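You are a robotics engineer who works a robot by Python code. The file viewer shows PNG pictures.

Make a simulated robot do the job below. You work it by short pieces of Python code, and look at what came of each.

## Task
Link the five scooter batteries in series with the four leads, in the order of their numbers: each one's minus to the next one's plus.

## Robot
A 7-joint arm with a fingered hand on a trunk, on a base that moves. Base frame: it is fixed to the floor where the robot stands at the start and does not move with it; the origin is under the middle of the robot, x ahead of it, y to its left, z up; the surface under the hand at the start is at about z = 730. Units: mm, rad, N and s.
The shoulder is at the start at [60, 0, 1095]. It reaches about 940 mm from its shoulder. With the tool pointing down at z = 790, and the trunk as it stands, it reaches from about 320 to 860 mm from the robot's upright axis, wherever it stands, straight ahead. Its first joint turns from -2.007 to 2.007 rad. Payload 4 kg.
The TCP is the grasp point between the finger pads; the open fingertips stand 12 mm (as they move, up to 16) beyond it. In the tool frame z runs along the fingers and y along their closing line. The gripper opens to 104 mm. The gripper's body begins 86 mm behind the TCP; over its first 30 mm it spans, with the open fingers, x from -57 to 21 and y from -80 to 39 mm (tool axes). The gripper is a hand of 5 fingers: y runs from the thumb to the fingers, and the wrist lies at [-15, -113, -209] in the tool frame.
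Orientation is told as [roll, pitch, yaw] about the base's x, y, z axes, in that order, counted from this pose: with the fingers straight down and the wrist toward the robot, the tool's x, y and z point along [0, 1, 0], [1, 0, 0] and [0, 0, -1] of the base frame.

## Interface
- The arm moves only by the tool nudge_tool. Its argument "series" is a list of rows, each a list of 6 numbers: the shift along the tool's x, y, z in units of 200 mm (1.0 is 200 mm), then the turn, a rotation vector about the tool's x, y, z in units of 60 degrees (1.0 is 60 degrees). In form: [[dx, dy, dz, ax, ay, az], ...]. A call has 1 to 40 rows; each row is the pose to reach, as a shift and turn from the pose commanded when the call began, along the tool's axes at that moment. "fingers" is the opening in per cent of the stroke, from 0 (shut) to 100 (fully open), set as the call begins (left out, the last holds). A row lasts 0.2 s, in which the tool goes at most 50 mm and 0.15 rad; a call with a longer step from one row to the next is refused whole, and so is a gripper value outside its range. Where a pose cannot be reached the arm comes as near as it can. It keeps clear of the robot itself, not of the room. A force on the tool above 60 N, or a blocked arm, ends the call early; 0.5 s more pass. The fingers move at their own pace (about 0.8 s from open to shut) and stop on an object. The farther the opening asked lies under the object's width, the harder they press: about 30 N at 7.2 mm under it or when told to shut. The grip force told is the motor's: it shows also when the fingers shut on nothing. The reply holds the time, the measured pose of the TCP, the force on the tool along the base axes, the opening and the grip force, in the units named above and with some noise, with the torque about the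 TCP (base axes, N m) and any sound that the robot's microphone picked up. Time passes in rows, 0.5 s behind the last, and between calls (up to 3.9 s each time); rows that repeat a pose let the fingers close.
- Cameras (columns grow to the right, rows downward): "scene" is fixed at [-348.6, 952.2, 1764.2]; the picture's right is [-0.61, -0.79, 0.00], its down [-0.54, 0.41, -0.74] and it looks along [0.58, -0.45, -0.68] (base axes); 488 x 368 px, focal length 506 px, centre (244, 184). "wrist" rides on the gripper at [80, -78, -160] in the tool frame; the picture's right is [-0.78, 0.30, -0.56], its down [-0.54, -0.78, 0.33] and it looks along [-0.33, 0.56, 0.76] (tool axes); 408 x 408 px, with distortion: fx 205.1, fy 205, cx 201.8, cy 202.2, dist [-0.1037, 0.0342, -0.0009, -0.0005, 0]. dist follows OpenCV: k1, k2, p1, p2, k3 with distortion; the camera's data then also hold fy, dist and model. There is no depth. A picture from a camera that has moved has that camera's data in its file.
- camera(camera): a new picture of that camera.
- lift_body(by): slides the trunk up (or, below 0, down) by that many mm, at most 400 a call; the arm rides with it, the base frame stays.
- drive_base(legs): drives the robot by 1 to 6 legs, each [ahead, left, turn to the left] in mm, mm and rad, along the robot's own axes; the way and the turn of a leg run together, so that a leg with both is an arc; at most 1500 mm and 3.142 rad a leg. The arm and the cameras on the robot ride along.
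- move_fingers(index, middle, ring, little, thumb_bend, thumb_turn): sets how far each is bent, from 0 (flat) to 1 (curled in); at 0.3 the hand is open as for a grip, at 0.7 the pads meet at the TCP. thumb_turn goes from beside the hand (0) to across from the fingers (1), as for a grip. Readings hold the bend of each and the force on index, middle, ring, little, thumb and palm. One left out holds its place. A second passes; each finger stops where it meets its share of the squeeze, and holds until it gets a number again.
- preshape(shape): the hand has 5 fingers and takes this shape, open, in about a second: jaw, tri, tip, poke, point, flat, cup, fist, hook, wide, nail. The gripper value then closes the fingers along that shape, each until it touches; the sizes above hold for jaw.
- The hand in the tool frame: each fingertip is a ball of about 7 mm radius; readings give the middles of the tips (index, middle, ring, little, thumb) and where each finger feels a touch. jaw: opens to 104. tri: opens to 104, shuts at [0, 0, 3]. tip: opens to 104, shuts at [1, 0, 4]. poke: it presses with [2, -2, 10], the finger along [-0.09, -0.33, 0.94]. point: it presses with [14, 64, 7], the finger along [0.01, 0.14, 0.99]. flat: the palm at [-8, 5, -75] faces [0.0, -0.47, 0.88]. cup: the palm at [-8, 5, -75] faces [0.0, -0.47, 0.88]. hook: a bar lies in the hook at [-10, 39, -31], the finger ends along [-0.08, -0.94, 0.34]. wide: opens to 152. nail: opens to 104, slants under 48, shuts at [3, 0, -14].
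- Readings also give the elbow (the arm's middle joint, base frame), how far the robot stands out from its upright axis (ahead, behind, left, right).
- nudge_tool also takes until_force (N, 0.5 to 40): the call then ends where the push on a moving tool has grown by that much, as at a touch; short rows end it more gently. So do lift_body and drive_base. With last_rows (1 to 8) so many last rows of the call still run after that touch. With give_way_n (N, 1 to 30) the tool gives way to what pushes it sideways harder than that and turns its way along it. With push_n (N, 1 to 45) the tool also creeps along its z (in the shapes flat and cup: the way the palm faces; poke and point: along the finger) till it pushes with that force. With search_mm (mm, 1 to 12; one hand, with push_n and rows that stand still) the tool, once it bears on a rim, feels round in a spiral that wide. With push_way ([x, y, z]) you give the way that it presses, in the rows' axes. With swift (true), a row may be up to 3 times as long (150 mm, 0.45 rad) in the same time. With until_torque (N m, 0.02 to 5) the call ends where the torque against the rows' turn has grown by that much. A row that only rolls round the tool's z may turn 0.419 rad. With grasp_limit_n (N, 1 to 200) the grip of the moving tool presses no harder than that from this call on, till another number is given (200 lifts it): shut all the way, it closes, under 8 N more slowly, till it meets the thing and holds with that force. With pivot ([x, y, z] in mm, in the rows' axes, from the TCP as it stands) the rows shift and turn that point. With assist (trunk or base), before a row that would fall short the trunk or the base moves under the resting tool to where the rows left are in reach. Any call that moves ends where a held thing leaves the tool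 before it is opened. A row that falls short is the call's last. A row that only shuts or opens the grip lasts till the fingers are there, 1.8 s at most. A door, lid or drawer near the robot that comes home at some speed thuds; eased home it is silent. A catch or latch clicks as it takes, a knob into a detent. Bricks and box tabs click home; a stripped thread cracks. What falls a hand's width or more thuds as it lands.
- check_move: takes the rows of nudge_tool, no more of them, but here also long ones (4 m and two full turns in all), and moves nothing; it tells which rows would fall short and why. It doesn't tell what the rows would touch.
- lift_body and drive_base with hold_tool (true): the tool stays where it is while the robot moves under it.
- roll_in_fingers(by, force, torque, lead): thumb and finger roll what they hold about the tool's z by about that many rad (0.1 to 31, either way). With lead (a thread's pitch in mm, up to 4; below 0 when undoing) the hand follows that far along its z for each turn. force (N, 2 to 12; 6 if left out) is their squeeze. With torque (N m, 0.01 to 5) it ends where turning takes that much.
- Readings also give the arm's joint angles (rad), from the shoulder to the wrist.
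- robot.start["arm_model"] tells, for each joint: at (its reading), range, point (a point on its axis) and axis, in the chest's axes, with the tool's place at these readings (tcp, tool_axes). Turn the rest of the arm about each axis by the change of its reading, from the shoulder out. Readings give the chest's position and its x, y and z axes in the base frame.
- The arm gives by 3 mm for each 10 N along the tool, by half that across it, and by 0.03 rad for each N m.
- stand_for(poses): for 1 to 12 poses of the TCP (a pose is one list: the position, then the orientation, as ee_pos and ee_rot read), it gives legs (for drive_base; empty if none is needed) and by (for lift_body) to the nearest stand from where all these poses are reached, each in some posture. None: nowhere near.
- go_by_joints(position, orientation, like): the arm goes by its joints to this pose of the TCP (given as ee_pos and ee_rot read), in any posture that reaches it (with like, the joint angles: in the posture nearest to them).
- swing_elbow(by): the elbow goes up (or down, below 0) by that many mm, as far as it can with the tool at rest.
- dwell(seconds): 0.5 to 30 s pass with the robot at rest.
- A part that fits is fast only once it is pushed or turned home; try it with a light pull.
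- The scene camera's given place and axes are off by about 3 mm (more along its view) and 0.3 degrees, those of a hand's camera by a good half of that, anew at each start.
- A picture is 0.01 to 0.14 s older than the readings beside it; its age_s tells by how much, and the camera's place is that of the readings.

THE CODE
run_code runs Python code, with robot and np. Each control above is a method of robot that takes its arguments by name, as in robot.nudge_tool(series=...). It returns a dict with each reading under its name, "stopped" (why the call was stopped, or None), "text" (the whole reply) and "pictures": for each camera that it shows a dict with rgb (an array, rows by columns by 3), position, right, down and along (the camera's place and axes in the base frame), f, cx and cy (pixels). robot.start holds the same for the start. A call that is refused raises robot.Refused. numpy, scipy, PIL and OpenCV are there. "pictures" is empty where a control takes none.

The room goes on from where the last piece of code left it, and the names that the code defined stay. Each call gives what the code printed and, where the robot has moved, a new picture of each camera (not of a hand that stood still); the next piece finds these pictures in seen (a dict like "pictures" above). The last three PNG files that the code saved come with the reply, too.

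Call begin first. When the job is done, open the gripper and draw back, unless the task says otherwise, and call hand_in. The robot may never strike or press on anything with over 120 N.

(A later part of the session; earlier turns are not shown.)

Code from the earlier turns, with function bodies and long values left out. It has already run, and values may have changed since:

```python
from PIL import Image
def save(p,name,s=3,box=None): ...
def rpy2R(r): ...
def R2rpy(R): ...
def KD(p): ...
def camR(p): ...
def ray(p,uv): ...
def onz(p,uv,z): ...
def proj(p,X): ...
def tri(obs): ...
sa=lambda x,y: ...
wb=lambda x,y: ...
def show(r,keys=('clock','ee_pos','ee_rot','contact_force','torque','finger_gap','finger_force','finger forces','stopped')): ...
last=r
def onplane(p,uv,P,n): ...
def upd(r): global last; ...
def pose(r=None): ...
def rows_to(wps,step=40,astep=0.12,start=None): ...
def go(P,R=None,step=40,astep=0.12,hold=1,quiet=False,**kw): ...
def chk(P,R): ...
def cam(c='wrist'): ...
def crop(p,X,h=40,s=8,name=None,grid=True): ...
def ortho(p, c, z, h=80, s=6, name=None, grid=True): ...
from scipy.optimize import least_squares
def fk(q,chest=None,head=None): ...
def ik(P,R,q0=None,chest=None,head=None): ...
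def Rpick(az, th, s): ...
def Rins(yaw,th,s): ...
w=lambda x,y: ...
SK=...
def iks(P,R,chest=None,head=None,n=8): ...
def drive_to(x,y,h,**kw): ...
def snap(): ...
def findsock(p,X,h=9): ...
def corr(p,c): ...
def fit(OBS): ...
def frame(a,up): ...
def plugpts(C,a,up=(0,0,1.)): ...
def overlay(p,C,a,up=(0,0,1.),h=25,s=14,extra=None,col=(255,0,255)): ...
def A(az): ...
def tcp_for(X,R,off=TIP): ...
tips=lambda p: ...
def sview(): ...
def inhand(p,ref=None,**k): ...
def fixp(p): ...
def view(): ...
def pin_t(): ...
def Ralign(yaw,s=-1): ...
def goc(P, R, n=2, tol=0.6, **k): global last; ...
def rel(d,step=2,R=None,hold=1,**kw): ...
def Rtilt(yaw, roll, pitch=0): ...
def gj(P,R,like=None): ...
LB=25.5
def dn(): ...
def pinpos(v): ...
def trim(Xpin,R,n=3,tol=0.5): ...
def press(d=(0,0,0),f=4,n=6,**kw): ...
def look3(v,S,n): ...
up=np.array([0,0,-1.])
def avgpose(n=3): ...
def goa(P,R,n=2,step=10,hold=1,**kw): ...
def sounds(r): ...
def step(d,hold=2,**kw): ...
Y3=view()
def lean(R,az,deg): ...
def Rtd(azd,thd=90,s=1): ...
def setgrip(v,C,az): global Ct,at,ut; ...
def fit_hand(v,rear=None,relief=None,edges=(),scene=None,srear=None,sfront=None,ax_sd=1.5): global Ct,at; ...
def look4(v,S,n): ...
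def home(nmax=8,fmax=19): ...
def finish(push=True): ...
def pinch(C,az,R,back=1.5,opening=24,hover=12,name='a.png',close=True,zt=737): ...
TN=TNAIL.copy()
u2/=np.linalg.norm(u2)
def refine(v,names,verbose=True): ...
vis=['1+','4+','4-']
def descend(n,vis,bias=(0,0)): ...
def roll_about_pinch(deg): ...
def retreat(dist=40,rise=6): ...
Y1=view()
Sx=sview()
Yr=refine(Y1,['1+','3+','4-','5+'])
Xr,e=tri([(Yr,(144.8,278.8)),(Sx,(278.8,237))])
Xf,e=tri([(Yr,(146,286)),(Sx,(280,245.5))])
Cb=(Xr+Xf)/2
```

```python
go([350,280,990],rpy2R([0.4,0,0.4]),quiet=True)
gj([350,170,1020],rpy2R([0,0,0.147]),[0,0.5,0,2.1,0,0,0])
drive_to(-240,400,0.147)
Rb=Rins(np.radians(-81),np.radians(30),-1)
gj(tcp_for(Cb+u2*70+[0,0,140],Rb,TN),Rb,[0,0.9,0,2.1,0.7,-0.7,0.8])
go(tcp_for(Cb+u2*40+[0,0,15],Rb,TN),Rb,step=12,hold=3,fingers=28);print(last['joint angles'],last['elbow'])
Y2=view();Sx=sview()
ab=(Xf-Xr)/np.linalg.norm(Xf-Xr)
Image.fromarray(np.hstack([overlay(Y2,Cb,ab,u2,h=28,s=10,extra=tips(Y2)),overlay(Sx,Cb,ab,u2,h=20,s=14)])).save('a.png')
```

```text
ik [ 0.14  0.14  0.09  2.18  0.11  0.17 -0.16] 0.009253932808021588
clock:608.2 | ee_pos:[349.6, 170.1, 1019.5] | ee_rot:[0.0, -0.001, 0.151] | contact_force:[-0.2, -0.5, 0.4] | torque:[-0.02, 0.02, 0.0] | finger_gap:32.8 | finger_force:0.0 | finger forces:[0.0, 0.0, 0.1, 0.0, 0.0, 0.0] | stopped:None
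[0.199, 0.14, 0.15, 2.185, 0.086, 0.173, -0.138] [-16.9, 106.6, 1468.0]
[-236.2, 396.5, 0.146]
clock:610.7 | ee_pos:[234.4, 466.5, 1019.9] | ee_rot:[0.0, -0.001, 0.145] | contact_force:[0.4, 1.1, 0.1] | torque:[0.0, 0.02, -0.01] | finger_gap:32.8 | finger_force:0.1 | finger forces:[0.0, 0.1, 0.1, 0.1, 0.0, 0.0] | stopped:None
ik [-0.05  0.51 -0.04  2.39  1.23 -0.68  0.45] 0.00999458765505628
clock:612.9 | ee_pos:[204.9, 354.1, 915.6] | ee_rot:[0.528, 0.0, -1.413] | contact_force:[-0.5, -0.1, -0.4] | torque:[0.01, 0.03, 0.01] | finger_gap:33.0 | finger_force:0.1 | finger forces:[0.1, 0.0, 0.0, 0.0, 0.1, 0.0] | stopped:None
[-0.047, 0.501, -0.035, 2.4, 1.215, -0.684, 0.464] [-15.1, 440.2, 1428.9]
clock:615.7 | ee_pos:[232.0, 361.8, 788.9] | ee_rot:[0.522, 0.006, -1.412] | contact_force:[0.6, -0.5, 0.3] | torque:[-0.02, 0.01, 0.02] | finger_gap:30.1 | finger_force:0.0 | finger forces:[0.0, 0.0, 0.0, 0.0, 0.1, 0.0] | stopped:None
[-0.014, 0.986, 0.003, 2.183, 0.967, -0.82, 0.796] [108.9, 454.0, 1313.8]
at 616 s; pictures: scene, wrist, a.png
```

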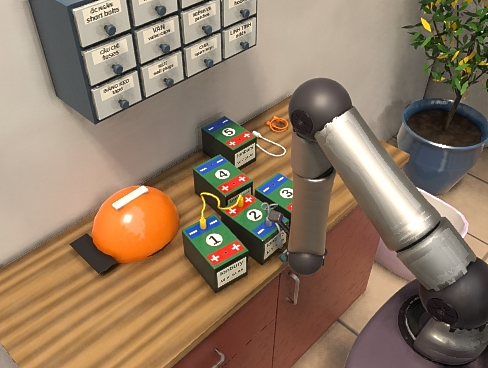

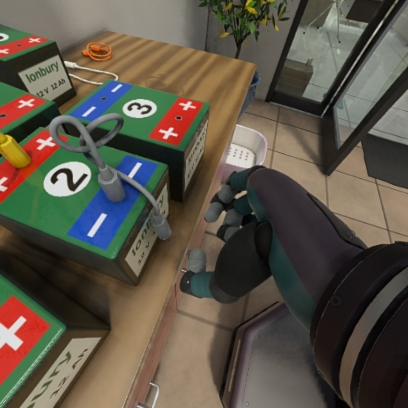

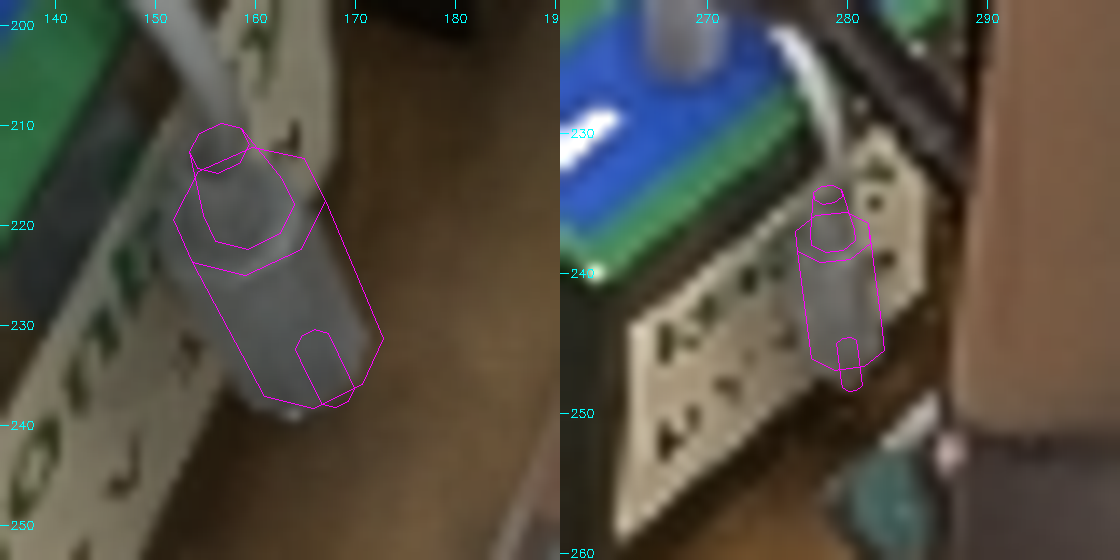

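```python
Yr2=refine(Y2,['3+','3-','5+','1+'])
Xr,e=tri([(Yr2,(157.8,219.3)),(Yr,(144.8,278.8)),(Sx,(278.8,237))]);print(Xr,e)
Xf,e=tri([(Yr2,(164.3,233.2)),(Yr,(146,286)),(Sx,(280,245.3))]);print(Xf,e)
Cb=(Xr+Xf)/2;ab=(Xf-Xr)/np.linalg.norm(Xf-Xr);print(Cb,ab,np.linalg.norm(Xf-Xr))
G=Cb-ab*3
def goref(P,R,vis,step=6,hold=2,**kw):
    v=refine(view(),vis); rows=rows_to([(P,R)],step=step,start=(v['P'],v['R']))
    r=upd(robot.nudge_tool(series=rows+[rows[-1]]*hold,**kw)); show(r); return r
vis=['3+','3-','5+','1+']
goref(tcp_for(G+u2*15,Rb,TN),Rb,vis)
goref(tcp_for(G,Rb,TN),Rb,vis,step=3,until_force=2.5)
Y3=refine(view(),vis);print(tips(Y3).mean(0)-G, Y3['R'].T@(Cb-Y3['P']),last['fingertips'])
Image.fromarray(np.hstack([overlay(Y3,Cb,ab,u2,h=28,s=10,extra=tips(Y3)),crop(Y3,Cb,28,10),crop(sview(),Cb,20,14)])).save('a.png')
```

```text
refine ['3+', '3-', '5+'] [-1.31 -0.58 -0.02] res 0.14
[271.44 365.78 801.77] [0.9, 0.4, 0.9]
[265.98 365.09 775.08] [0.6, 0.4, 0.4]
[268.71 365.43 788.42] [-0.2  -0.03 -0.98] 27.252994082616222
refine ['3+', '3-', '5+'] [-1.31 -0.58 -0.02] res 0.14
clock:617.4 | ee_pos:[261.9, 365.1, 776.5] | ee_rot:[0.524, -0.005, -1.412] | contact_force:[0.2, 0.0, -0.5] | torque:[0.0, 0.01, 0.03] | finger_gap:30.1 | finger_force:0.0 | finger forces:[0.1, 0.0, 0.1, 0.0, 0.0, 0.0] | stopped:None
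Traceback (most recent call last):
  File "code95", line 12, in <module>
    goref(tcp_for(G,Rb,TN),Rb,vis,step=3,until_force=2.5)
    ~~~~~^^^^^^^^^^^^^^^^^^^^^^^^^^^^^^^^^^^^^^^^^^^^^^^^
  File "code95", line 8, in goref
    v=refine(view(),vis); rows=rows_to([(P,R)],step=step,start=(v['P'],v['R']))
  File "code88", line 8, in refine
    s=least_squares(lambda c:np.r_[np.concatenate([(proj(corr(v,c),SK[n])[0]-uv)/.35 for n,uv in ob]),c[:3]/1.2,c[3:]/3],np.zeros(6),loss='soft_l1')
  File "code88", line 8, in <lambda>
    s=least_squares(lambda c:np.r_[np.concatenate([(proj(corr(v,c),SK[n])[0]-uv)/.35 for n,uv in ob]),c[:3]/1.2,c[3:]/3],np.zeros(6),loss='soft_l1')
                                   ~~~~~~~~~~~~~~^^^^^^^^^^^^^^^^^^^^^^^^^^^^^^^^^^^^^^^^^^^^^^^^^^^^
ValueError: need at least one array to concatenate
at 617 s; pictures: scene, wrist
```

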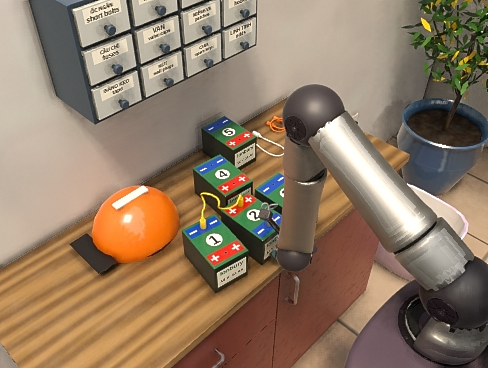

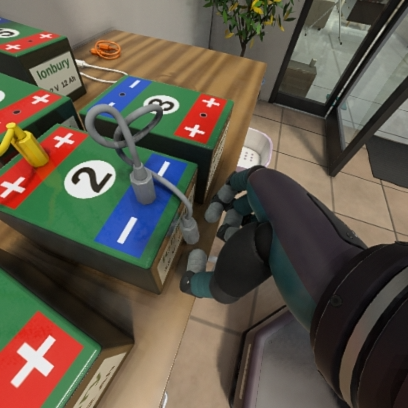

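```python
v=view();print(v['P'],last['ee_pos'],v['age_s'])
for n in ['3+','3-','5+']:
    Y,uv,_=findsock(v,SK[n],12);print(n,proj(v,SK[n]),uv,Y-SK[n])
Image.fromarray(np.hstack([overlay(v,Cb,ab,u2,h=28,s=10,extra=tips(v)),overlay(v,SK['3+'],ab,u2,h=28,s=10,extra=[SK['3+']])])).save('a.png')
```

```text
[263.63 364.83 777.91] [261.9, 365.1, 776.5] 0.103
3+ [[206.07 116.41]] [202.96 114.65] [ 4.38 -1.07  0.  ]
3- [[125.08  95.89]] [121.83  93.91] [ 6.07 -1.47  0.  ]
5+ [[32.65 42.7 ]] [41.23 43.2 ] [-9.99 -6.76  0.  ]
at 617 s; pictures: a.png
```

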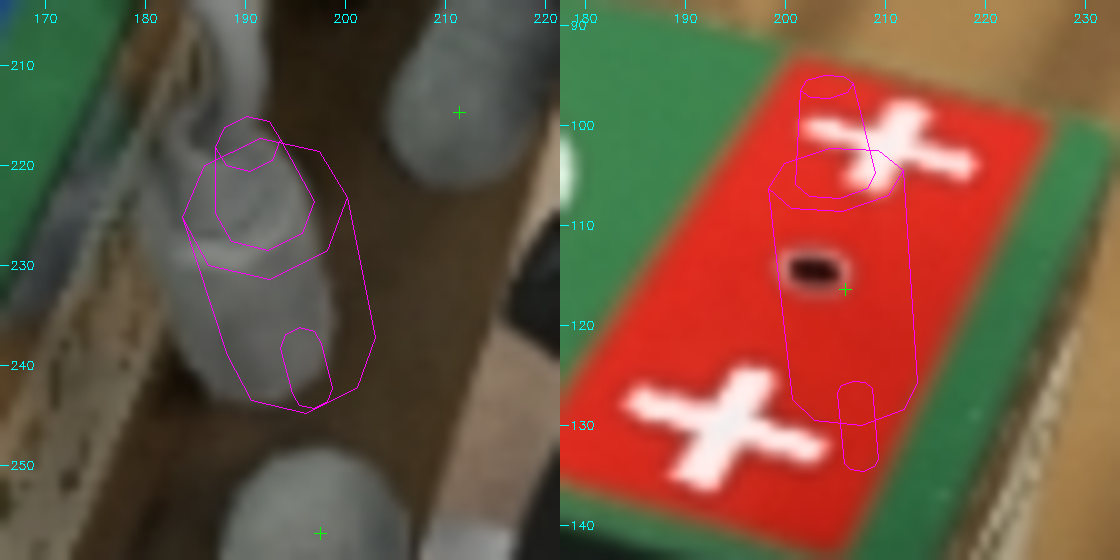

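```python
def refine(v,names,verbose=True,gate=7.5):
    ob=[]
    for n in names:
        try: Y,uv,_=findsock(v,SK[n],10)
        except Exception: continue
        if np.linalg.norm(Y-SK[n])<gate: ob.append((n,uv))
    if not ob: print('no sockets'); return v
    s=least_squares(lambda c:np.r_[np.concatenate([(proj(corr(v,c),SK[n])[0]-uv)/.35 for n,uv in ob]),c[:3]/1.5,c[3:]/3],np.zeros(6),loss='soft_l1')
    q=fixp(corr(v,s.x))
    if verbose: print('refine',[n for n,_ in ob],q['P']-v['P'],'res',round(np.abs(s.fun[:-6]).max()*.35,2))
    return q
vis=['3+','3-']
goref(tcp_for(G,Rb,TN),Rb,vis,step=3,until_force=2.5)
Y3=refine(view(),vis);print(tips(Y3).mean(0)-G, Y3['R'].T@(Cb-Y3['P']),last['fingertips'])
Image.fromarray(np.hstack([overlay(Y3,Cb,ab,u2,h=28,s=10,extra=tips(Y3)),crop(Y3,Cb,28,10),crop(sview(),Cb,20,14)])).save('a.png')
```

```text
refine ['3+', '3-'] [-3.47 -0.85 -1.3 ] res 0.15
clock:619.0 | ee_pos:[277.0, 366.7, 779.1] | ee_rot:[0.524, -0.005, -1.412] | contact_force:[-0.7, -0.2, 0.5] | torque:[-0.03, -0.01, 0.0] | finger_gap:30.1 | finger_force:0.0 | finger forces:[0.1, 0.1, 0.0, 0.1, 0.0, 0.1] | stopped:None
refine ['3+', '3-'] [-2.68 -0.69 -0.27] res 0.09
[ 0.45 -0.3   0.1 ] [ -0.44  -0.69 -11.97] [[1.8, 21.8, -13.4], [-8.3, -3.0, -47.2], [-24.7, -7.7, -55.0], [-36.1, -8.0, -62.0], [2.1, -22.4, -14.8]]
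at 619 s; pictures: scene, wrist, a.png
```

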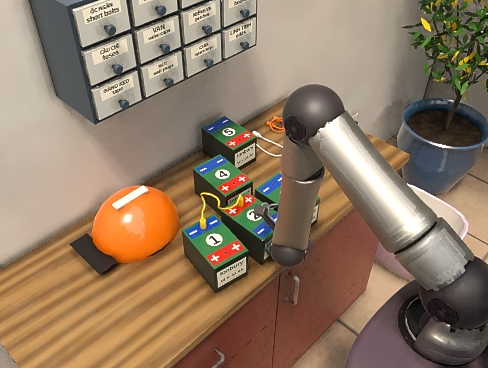

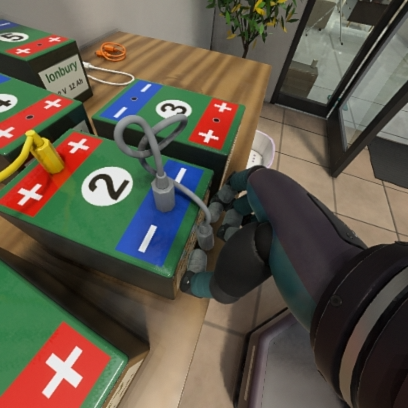

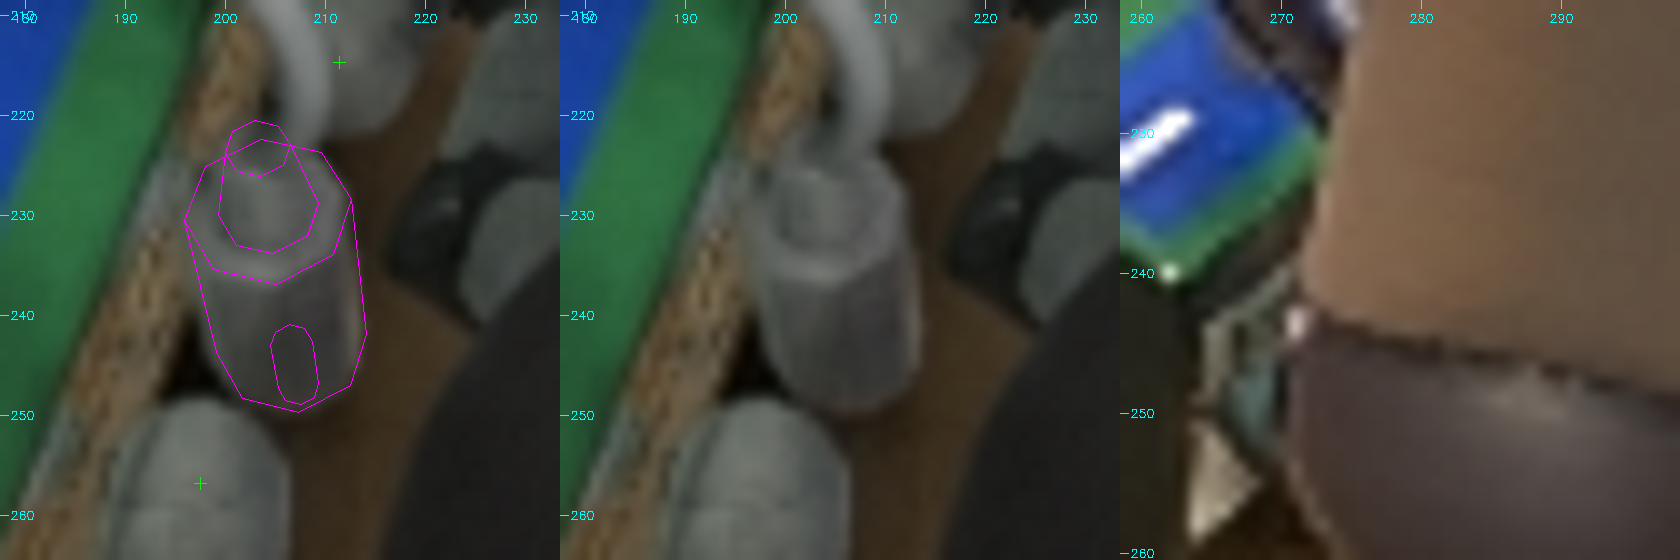

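```python
r=upd(robot.nudge_tool(series=[[0]*6]*8,fingers=0,grasp_limit_n=5));show(r);print(r['fingertips'])
r=upd(robot.nudge_tool(series=[[0]*6]*3,fingers=0,grasp_limit_n=12));show(r);print(r['fingertips'])
Y4=refine(view(),vis)
Ct=Y3['R'].T@(Cb-Y3['P']);Ct[1]=-1.2;at=Y3['R'].T@ab;ut=Y3['R'].T@u2
rel(u2*14+[0,-3,12],5,until_force=3)
Rb2=Rins(np.radians(-70),np.radians(41),-1)
go(tcp_for([262,335,860],Rb2,TN),Rb2,step=8,hold=2,until_force=3)
Y5=view()
Image.fromarray(np.hstack([inhand(Y4,h=20,s=14,extra=tips(Y4)),inhand(Y5,h=20,s=14,extra=tips(Y5)),crop(Y5,(170,210),70,4)])).save('a.png')
```

```text
clock:622.0 | ee_pos:[277.1, 366.7, 779.1] | ee_rot:[0.524, -0.005, -1.412] | contact_force:[0.0, 0.0, -0.1] | torque:[-0.01, 0.02, 0.01] | finger_gap:9.8 | finger_force:2.7 | finger forces:[3.9, 0.0, 0.0, 0.0, 3.9, 0.1] | stopped:None
[[3.7, 8.0, -11.9], [-7.5, -2.7, -54.5], [-26.0, -5.6, -60.7], [-36.0, -7.3, -67.2], [1.4, -17.7, -15.2]]
clock:622.7 | ee_pos:[277.1, 366.7, 779.1] | ee_rot:[0.524, -0.005, -1.412] | contact_force:[0.7, -0.3, -0.2] | torque:[0.01, -0.02, 0.01] | finger_gap:8.8 | finger_force:5.5 | finger forces:[6.8, 0.0, 0.0, 0.0, 6.8, 0.0] | stopped:None
[[3.7, 8.0, -11.9], [-7.9, -3.1, -56.1], [-25.8, -4.4, -62.7], [-36.1, -5.6, -68.1], [3.4, -17.4, -14.7]]
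refine ['3+', '3-'] [-2.48 -0.64 -0.5 ] res 0.06
clock:624.0 | ee_pos:[262.9, 362.5, 790.0] | ee_rot:[0.524, -0.005, -1.412] | contact_force:[0.1, -0.8, 0.1] | torque:[0.01, 0.01, -0.01] | finger_gap:8.8 | finger_force:5.4 | finger forces:[6.8, 0.0, 0.0, 0.1, 6.9, 0.0] | stopped:None
clock:627.0 | ee_pos:[268.1, 338.5, 848.0] | ee_rot:[0.718, 0.003, -1.226] | contact_force:[-1.1, 0.4, 1.1] | torque:[0.01, 0.01, 0.0] | finger_gap:8.7 | finger_force:5.2 | finger forces:[6.5, 0.0, 0.0, 0.0, 6.8, 0.1] | stopped:None
at 627 s; pictures: scene, wrist, a.png
```

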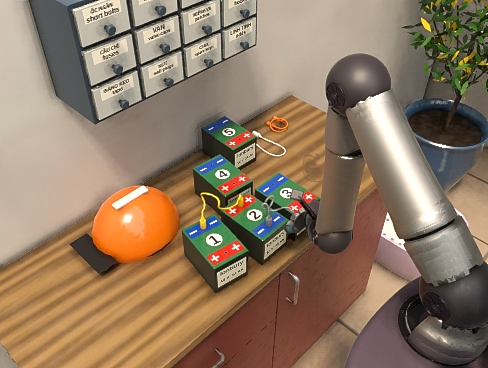

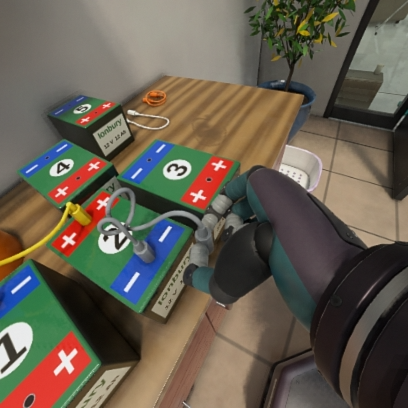

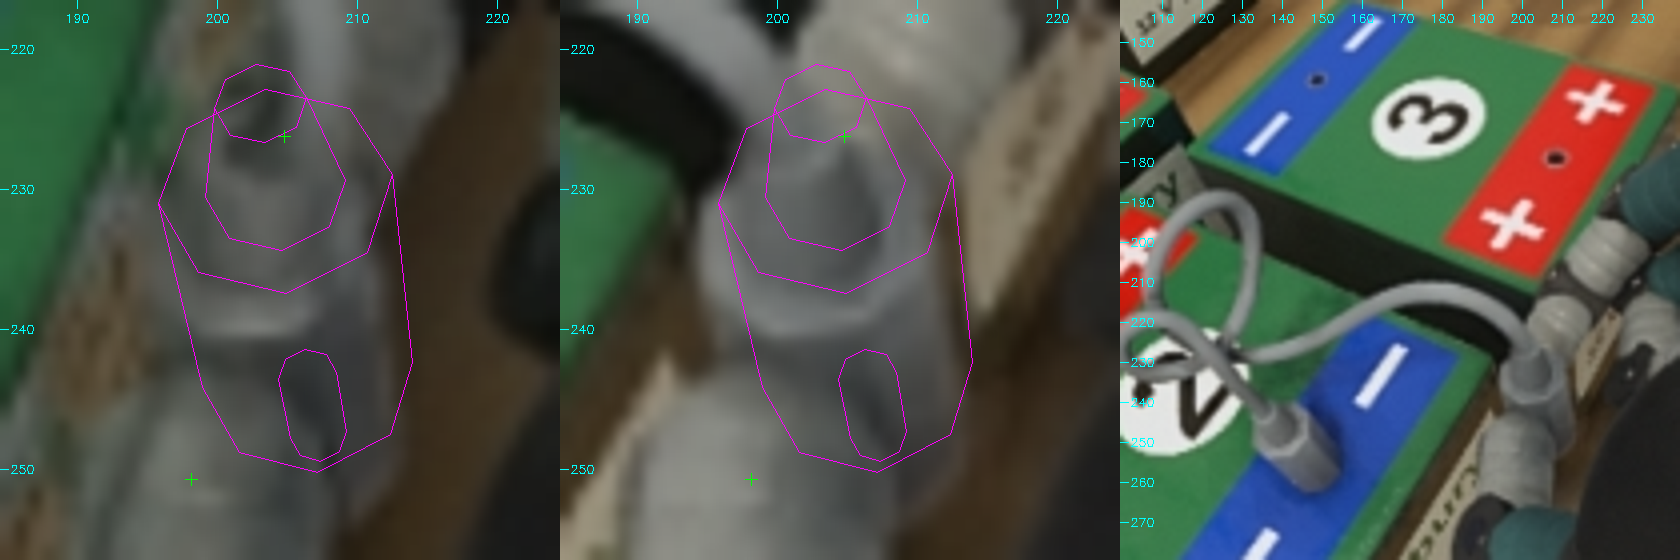

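```python
Ct[1]=-4.7
fit_hand(Y5,rear=(202.5,233),edges=[(213,248),(194.3,233),(210.8,233)])
Ri=Ralign(np.radians(-55))
go(SK['3+']+u2*25+[0,0,22]-Ri@pin_t(),Ri,step=8,hold=1,until_force=3)
goref(SK['3+']+[0,0,8]-Ri@pin_t(),Ri,['3-','4+','4-','5+'],step=5);print(last['joint angles'],last['elbow'])
Y7=view();Sx=sview()
for n in ['1+','4+','4-','3-','5+']: print(n,proj(Y7,SK[n]))
vis=['3-','4+','4-','5+']
Yr=refine(Y7,vis);look4(Yr,Sx,'3+');print('need',SK['3+']-pinpos(Yr))
```

```text
fit [-0.1   0.28  0.3  -0.01 -0.01] res [-0.07  0.28  0.15 -0.17 -0.08  0.28 -0.02  0.09 -0.61 -0.39] Ct [ -0.15  -4.42 -11.85] theta 42.01728887009599 ay -0.013051462041879505 pin [-15.04  -4.71   4.68]
clock:632.1 | ee_pos:[300.2, 250.3, 863.8] | ee_rot:[0.726, -0.014, -0.963] | contact_force:[-0.6, -0.3, 0.6] | torque:[-0.02, 0.03, 0.01] | finger_gap:8.0 | finger_force:5.6 | finger forces:[5.8, 0.1, 0.1, 0.1, 6.0, 0.0] | stopped:None
refine ['3-', '4+', '4-', '5+'] [-1.3  -1.56 -0.27] res 0.19
clock:634.2 | ee_pos:[324.8, 255.2, 847.6] | ee_rot:[0.736, -0.011, -0.955] | contact_force:[0.7, -0.2, 0.7] | torque:[0.0, 0.01, -0.04] | finger_gap:8.0 | finger_force:5.4 | finger forces:[5.9, 0.1, 0.0, 0.0, 6.0, 0.1] | stopped:None
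[0.531, 0.911, -0.054, 2.028, -0.257, -0.757, 1.089] [77.2, 305.6, 1337.9]
1+ [[-305.89  750.05]]
4+ [[ 73.4  208.56]]
4- [[ 56.26 172.87]]
3- [[151.01 205.13]]
5+ [[120.41 125.59]]
refine ['3-', '4+', '4-', '5+'] [-2.51 -1.65 -0.68] res 0.21
need [-0.81  0.48 -7.42]
at 634 s; pictures: scene, wrist, a.png
```

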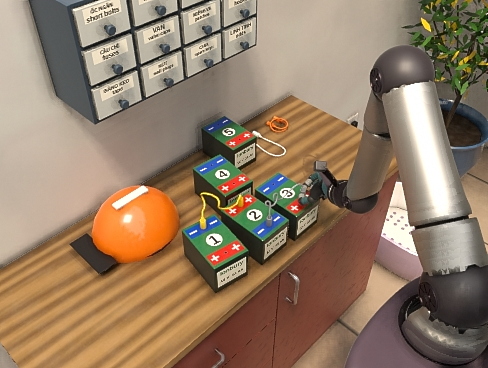

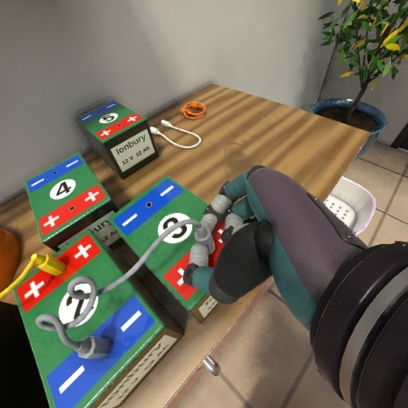

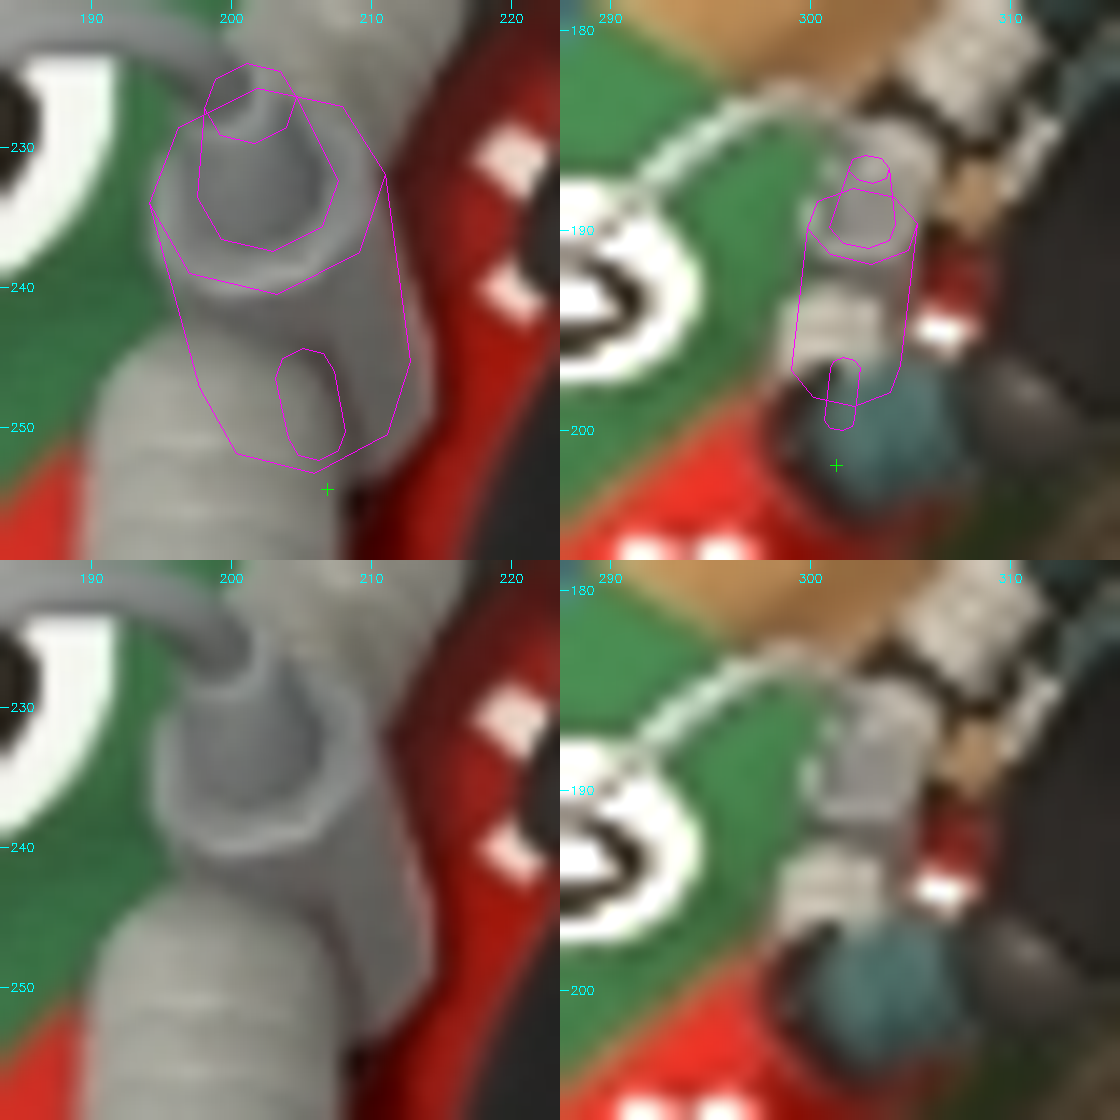

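```python
fit_hand(Yr,rear=(202.1,233.3),relief=(199.6,226.2),edges=[(214.4,246.5),(194.3,234),(211,236)])
Ri=Ralign(np.radians(-55))
goref(SK['3+']+[0,0,7]-Ri@pin_t(),Ri,vis,step=5)
Yr=refine(view(),vis);Image.fromarray(inhand(Yr,h=20,s=14,extra=[SK['3+']])).save('b.png')
descend('3+',vis)
```

```text
fit [ 0.57  0.05 -0.44 -0.   -0.07] res [ 0.38  0.05 -0.22 -0.06 -0.72  0.17 -0.39  0.56 -0.    0.4  -1.51 -1.11] Ct [ -0.85  -4.38 -11.71] theta 46.14696605188825 ay -0.015136553633942923 pin [-16.9   -4.71   3.7 ]
refine ['3-', '4+', '4-', '5+'] [-2.52 -1.65 -0.67] res 0.21
clock:634.9 | ee_pos:[326.0, 256.5, 848.7] | ee_rot:[0.809, -0.017, -0.965] | contact_force:[-0.8, 0.2, -1.3] | torque:[0.01, -0.01, -0.02] | finger_gap:8.9 | finger_force:5.6 | finger forces:[6.1, 0.1, 0.0, 0.1, 6.6, 0.0] | stopped:None
refine ['3-', '4+', '4-', '5+'] [-1.82 -1.34 -1.06] res 0.17
refine ['3-', '4+', '4-', '5+'] [-1.78 -1.32 -1.09] res 0.17
need [-0.16 -0.34 -6.52]
[327.3, 256.5, 845.7] [0.04, 0.04, -0.41] 5.7 8.9 [] None
refine ['3-', '4+', '4-', '5+'] [-1.96 -1.37 -0.54] res 0.12
need [-0.44  0.34 -4.17]
clock:638.7 | ee_pos:[326.4, 256.6, 839.8] | ee_rot:[0.808, -0.017, -0.963] | contact_force:[0.1, 0.4, 0.9] | torque:[-0.03, 0.0, 0.02] | finger_gap:8.2 | finger_force:6.1 | finger forces:[6.9, 0.0, 0.0, 0.1, 6.4, 0.1] | stopped:stopped in row 12: the force on the tool changed by as much as was asked; the commanded pose now lies on the row's line, as far along as the tool got
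refine ['3-', '4+', '4-', '5+'] [-1.2  -1.57  0.01] res 0.18
pin at touch [ 0.77  0.17 -2.17]
clock:640.4 | ee_pos:[327.1, 257.3, 838.7] | ee_rot:[0.808, -0.017, -0.963] | contact_force:[-0.5, 2.1, 2.8] | torque:[0.02, 0.07, -0.04] | finger_gap:6.0 | finger_force:12.0 | finger forces:[14.2, 0.0, 0.0, 0.1, 15.9, 0.0] | stopped:None
mean [0.03, 0.67, 2.66] []
refine ['3-', '4+', '4-', '5+'] [-2.46 -1.23 -0.94] res 0.2
pin [ 1.17 -0.39 -4.18]
at 640 s; pictures: scene, wrist, b.png, a.png
```

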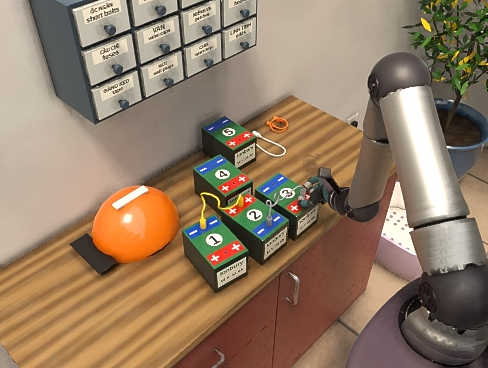

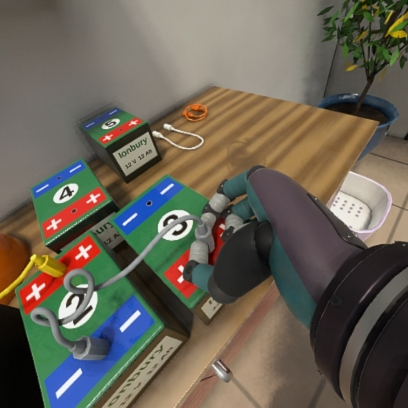

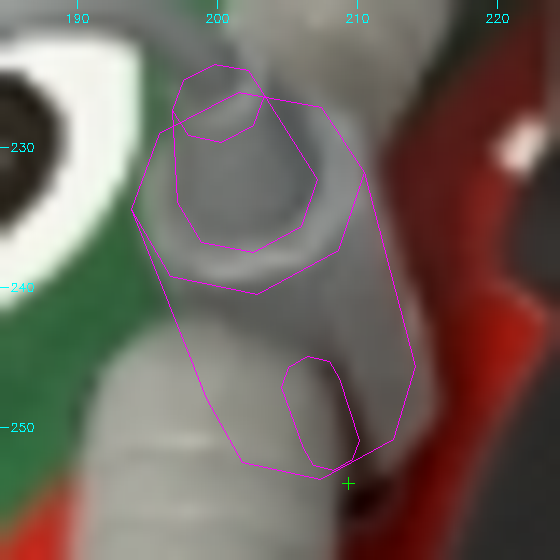

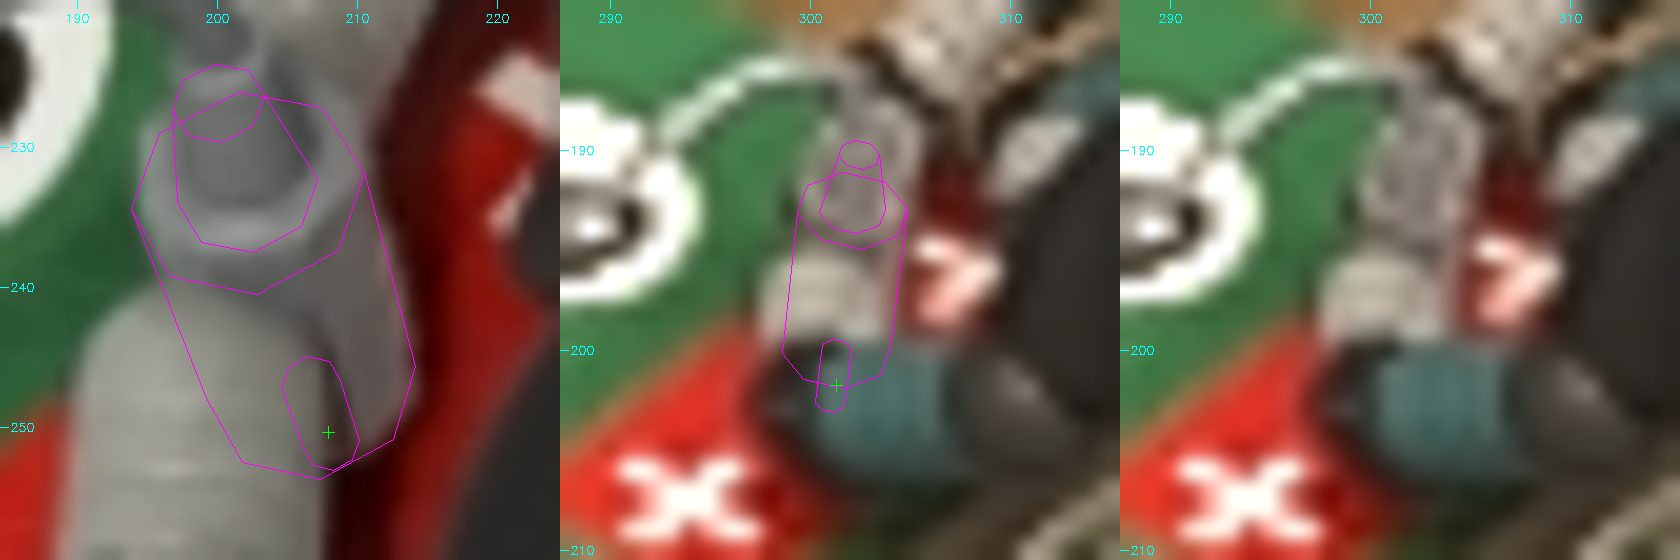

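```python
r=upd(robot.dwell(seconds=0.6));print(r['fingertips'],r['mean force'],r['finger forces'],r['finger_gap'])
Yr=refine(view(),vis);Sx=sview()
Image.fromarray(np.vstack([np.hstack([overlay(Yr,SK['3+']+[0,0,LB/2+7],up,(1,0,0),h=20,s=14,extra=tips(Yr)),overlay(Sx,SK['3+']+[0,0,LB/2+7],up,(1,0,0),h=14,s=20)]),np.hstack([crop(Yr,SK['3+']+[0,0,LB/2+7],20,14),crop(Sx,SK['3+']+[0,0,LB/2+7],14,20)])])).save('a.png')
```

```text
[[5.4, 9.4, -12.7], [-8.0, -1.7, -58.1], [-24.4, -3.7, -65.4], [-37.2, -5.9, -70.3], [3.9, -15.2, -15.1]] [-0.06, 1.33, 3.59] [14.1, 0.1, 0.0, 0.1, 16.0, 0.1] 6.0
refine ['3-', '4+', '4-', '5+'] [-2.47 -1.23 -0.92] res 0.2
at 641 s; pictures: scene, wrist, a.png
```

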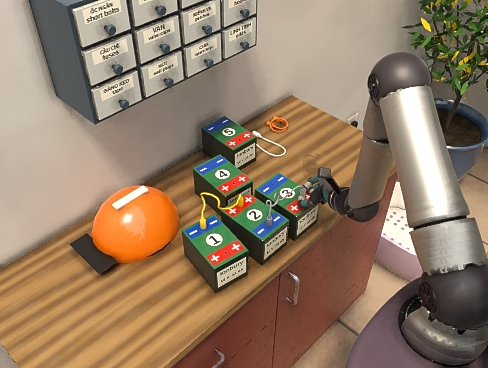

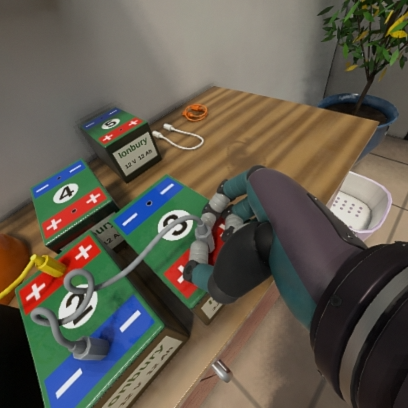

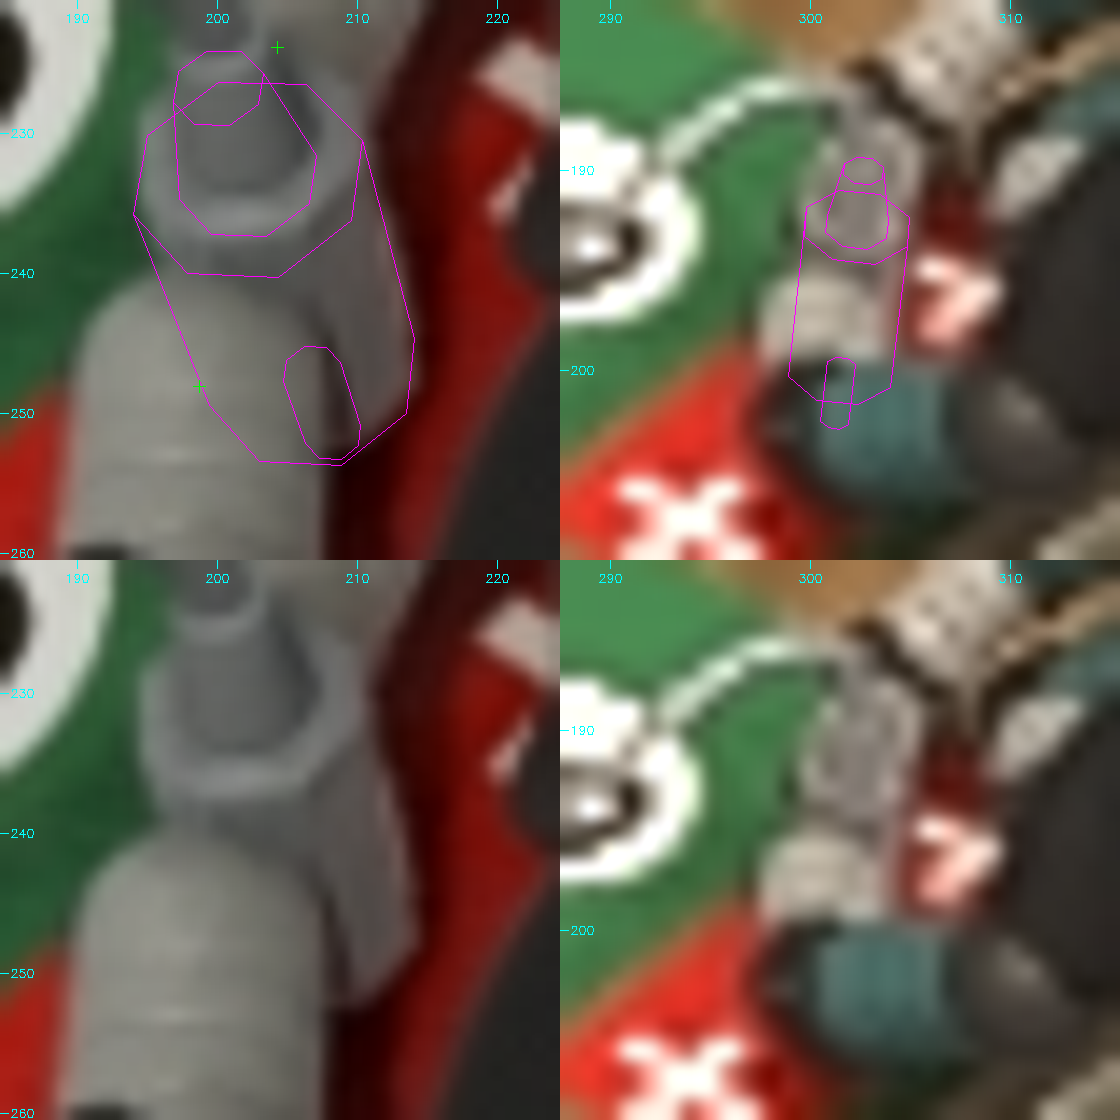

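```python
r=press((-1.0,1.8,0),6,8)
Yr=refine(view(),vis);a=overlay(Yr,SK['3+']+[0,0,LB/2+6],up,(1,0,0),h=20,s=14,extra=tips(Yr));print(r['fingertips'])
r=press((0,0,0),9,6,grasp_limit_n=16)
Yr=refine(view(),vis);b=overlay(Yr,SK['3+']+[0,0,LB/2+5],up,(1,0,0),h=20,s=14,extra=tips(Yr));print(r['fingertips'])
Image.fromarray(np.hstack([a,b])).save('a.png')
```

```text
clock:642.8 | ee_pos:[326.5, 257.3, 837.7] | ee_rot:[0.812, -0.021, -0.965] | contact_force:[1.0, 0.0, 5.5] | torque:[-0.01, 0.03, -0.01] | finger_gap:6.7 | finger_force:12.0 | finger forces:[15.1, 0.0, 0.0, 0.0, 15.0, 0.0] | stopped:None
mean [0.91, -0.45, 4.86] []
refine ['3-', '4+', '4-'] [-2.28 -3.42 -1.36] res 0.1
[[5.4, 9.4, -12.7], [-8.0, -1.7, -58.1], [-24.4, -3.7, -65.4], [-37.2, -5.9, -70.3], [3.5, -14.0, -14.5]]
clock:644.5 | ee_pos:[328.1, 257.6, 834.4] | ee_rot:[0.812, -0.025, -0.966] | contact_force:[1.0, -0.7, 9.4] | torque:[-0.02, 0.05, 0.01] | finger_gap:6.8 | finger_force:16.4 | finger forces:[19.7, 0.0, 0.0, 0.1, 19.0, 0.1] | stopped:None
mean [2.4, -0.15, 6.78] []
refine ['3-', '4+', '4-', '5+'] [-1.31 -1.09 -0.38] res 0.14
[[4.2, 9.2, -12.6], [-8.0, -1.7, -58.1], [-24.4, -3.7, -65.4], [-37.2, -5.9, -70.3], [3.5, -14.0, -14.5]]
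at 645 s; pictures: scene, wrist, a.png
```

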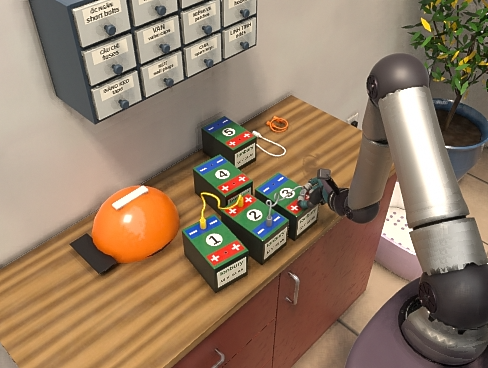

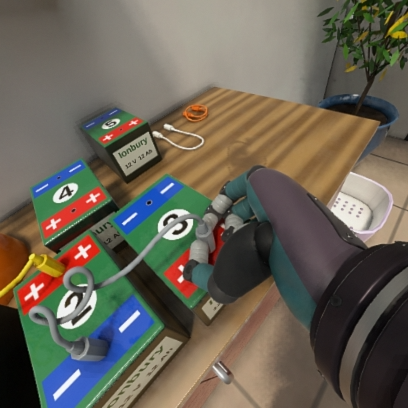

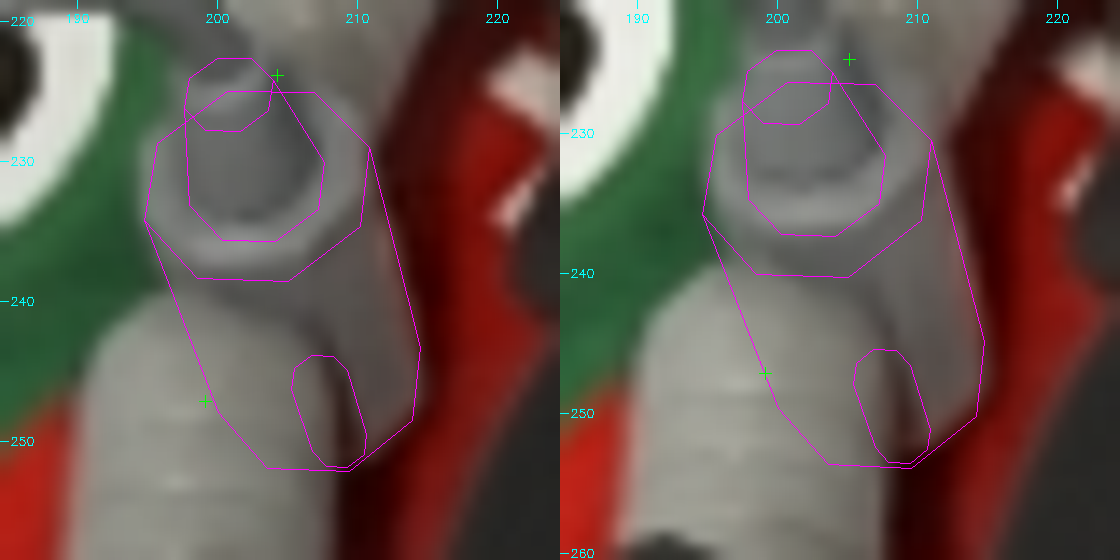

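```python
r=step([-0.3,1.0,-0.3])
r=home(nmax=8,fmax=17)
Yr=refine(view(),vis);print(r['fingertips'])
Image.fromarray(np.hstack([overlay(Yr,SK['3+']+[0,0,LB/2],up,(1,0,0),h=20,s=14,extra=tips(Yr)),crop(Yr,SK['3+']+[0,0,LB/2],20,14)])).save('a.png')
```

```text
[328.2, 258.0, 834.3] [2.18, -0.53, 8.39] 15.9 6.8 [] None
[327.6, 257.8, 835.1] [2.05, -0.18, 10.59] 16.4 6.7 [] None
    [19.2, 0.0, 0.1, 0.0, 20.1, 0.0]
[327.3, 258.0, 835.0] [1.68, -0.29, 11.91] 16.2 6.8 [] None
    [19.8, 0.0, 0.0, 0.0, 19.9, 0.0]
[328.0, 257.4, 833.8] [1.48, 0.95, 13.96] 15.7 6.6 [] None
    [20.0, 0.1, 0.1, 0.0, 21.3, 0.0]
[327.4, 257.9, 832.2] [0.06, 0.7, 11.44] 16.0 6.6 ['heard: snap'] None
    [19.4, 0.0, 0.5, 0.0, 20.7, 0.1]
refine ['3-', '4+', '4-', '5+'] [-1.37 -1.58 -0.09] res 0.16
[[4.1, 8.4, -12.9], [-8.0, -1.7, -58.1], [-24.4, -3.7, -65.4], [-37.2, -5.9, -70.3], [2.6, -13.1, -15.8]]
at 648 s; pictures: scene, wrist, a.png
```

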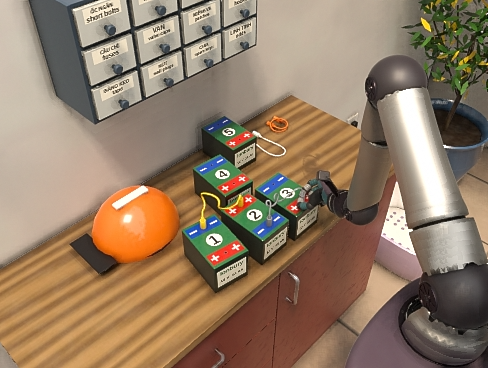

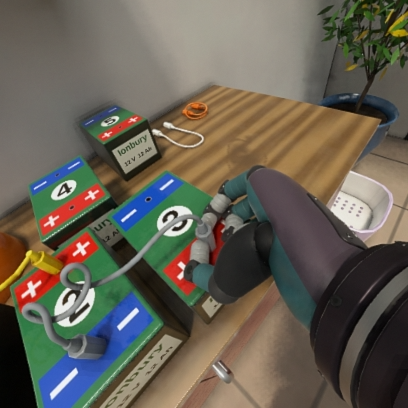

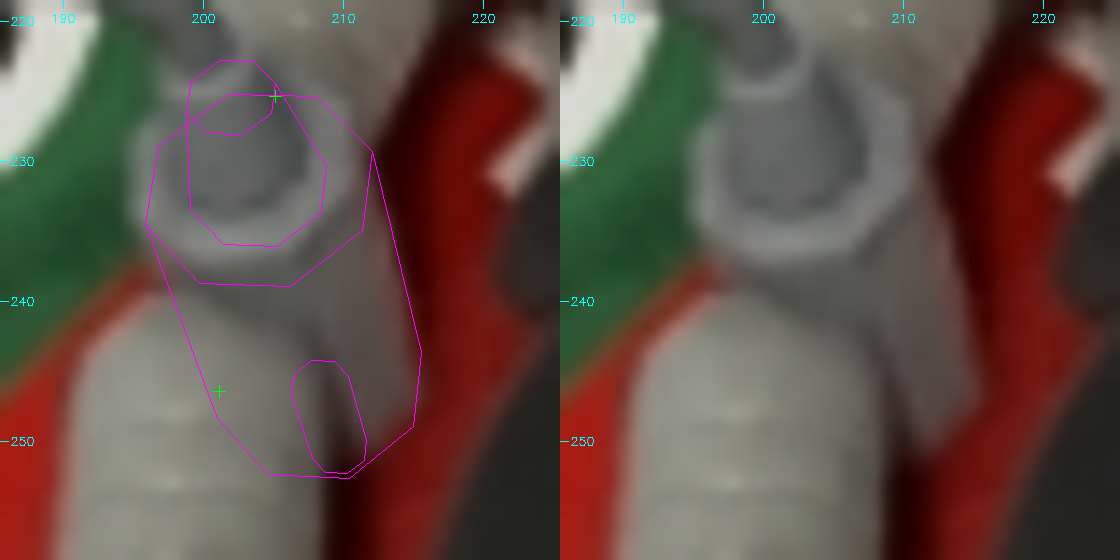

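```python
r=step([0,0,-1.2]);print(r['finger forces'])
finish()
retreat()
Y1=view();Sx=sview()
Image.fromarray(np.hstack([crop(Y1,SK['3+']+[0,0,15],30,9),overlay(Sx,SK['3+']+[0,0,LB/2],up,(1,0,0),h=27,s=10)])).save('a.png')
```

```text
[327.2, 258.0, 832.0] [1.14, 1.07, 13.01] 15.8 6.5 [] None
[19.3, 0.1, 5.2, 0.0, 22.2, 0.0]
[327.3, 258.0, 831.8] [-0.67, 1.48, 15.49] 16.0 6.5 [] None
[328.6, 257.7, 830.6] [-0.55, 0.91, 6.46] 16.1 6.1 [] None
[328.5, 258.1, 831.1] [-0.88, 0.25, 3.3] 16.4 6.1 [] None
[327.1, 257.7, 833.0] [0.15, 0.76, 1.08] 6.9 7.6 [] None
[328.4, 258.5, 832.1] [0.54, -0.22, -1.45] 6.5 6.8 [] None
[328.2, 258.4, 832.2] [0.23, -0.33, -2.13] 16.2 5.6 [] None
[326.7, 258.5, 832.7] [0.91, -0.93, 0.62] 6.6 8.0 [] None
clock:657.4 | ee_pos:[327.3, 258.1, 833.1] | ee_rot:[0.805, -0.022, -0.966] | contact_force:[-0.4, 0.4, 1.5] | torque:[-0.11, 0.07, -0.01] | finger_gap:32.7 | finger_force:0.1 | finger forces:[0.1, 0.1, 2.3, 0.0, 0.1, 0.0] | stopped:None
[]
clock:658.2 | ee_pos:[327.9, 260.1, 834.1] | ee_rot:[0.808, -0.018, -0.963] | contact_force:[0.7, -0.7, 0.5] | torque:[0.01, -0.07, 0.03] | finger_gap:33.0 | finger_force:0.1 | finger forces:[0.0, 0.1, 0.0, 0.0, 0.0, 0.0] | stopped:None
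clock:660.1 | ee_pos:[294.5, 237.8, 842.1] | ee_rot:[0.808, -0.018, -0.965] | contact_force:[0.7, 0.1, 0.5] | torque:[0.02, 0.03, -0.01] | finger_gap:33.0 | finger_force:0.0 | finger forces:[0.0, 0.0, 0.0, 0.0, 0.1, 0.0] | stopped:None
clock:662.0 | ee_pos:[277.1, 226.8, 910.4] | ee_rot:[0.808, -0.018, -0.963] | contact_force:[0.0, 0.7, -0.2] | torque:[0.02, -0.01, 0.01] | finger_gap:33.0 | finger_force:0.1 | finger forces:[0.0, 0.0, 0.1, 0.1, 0.0, 0.0] | stopped:None
at 662 s; pictures: scene, wrist, a.png
```

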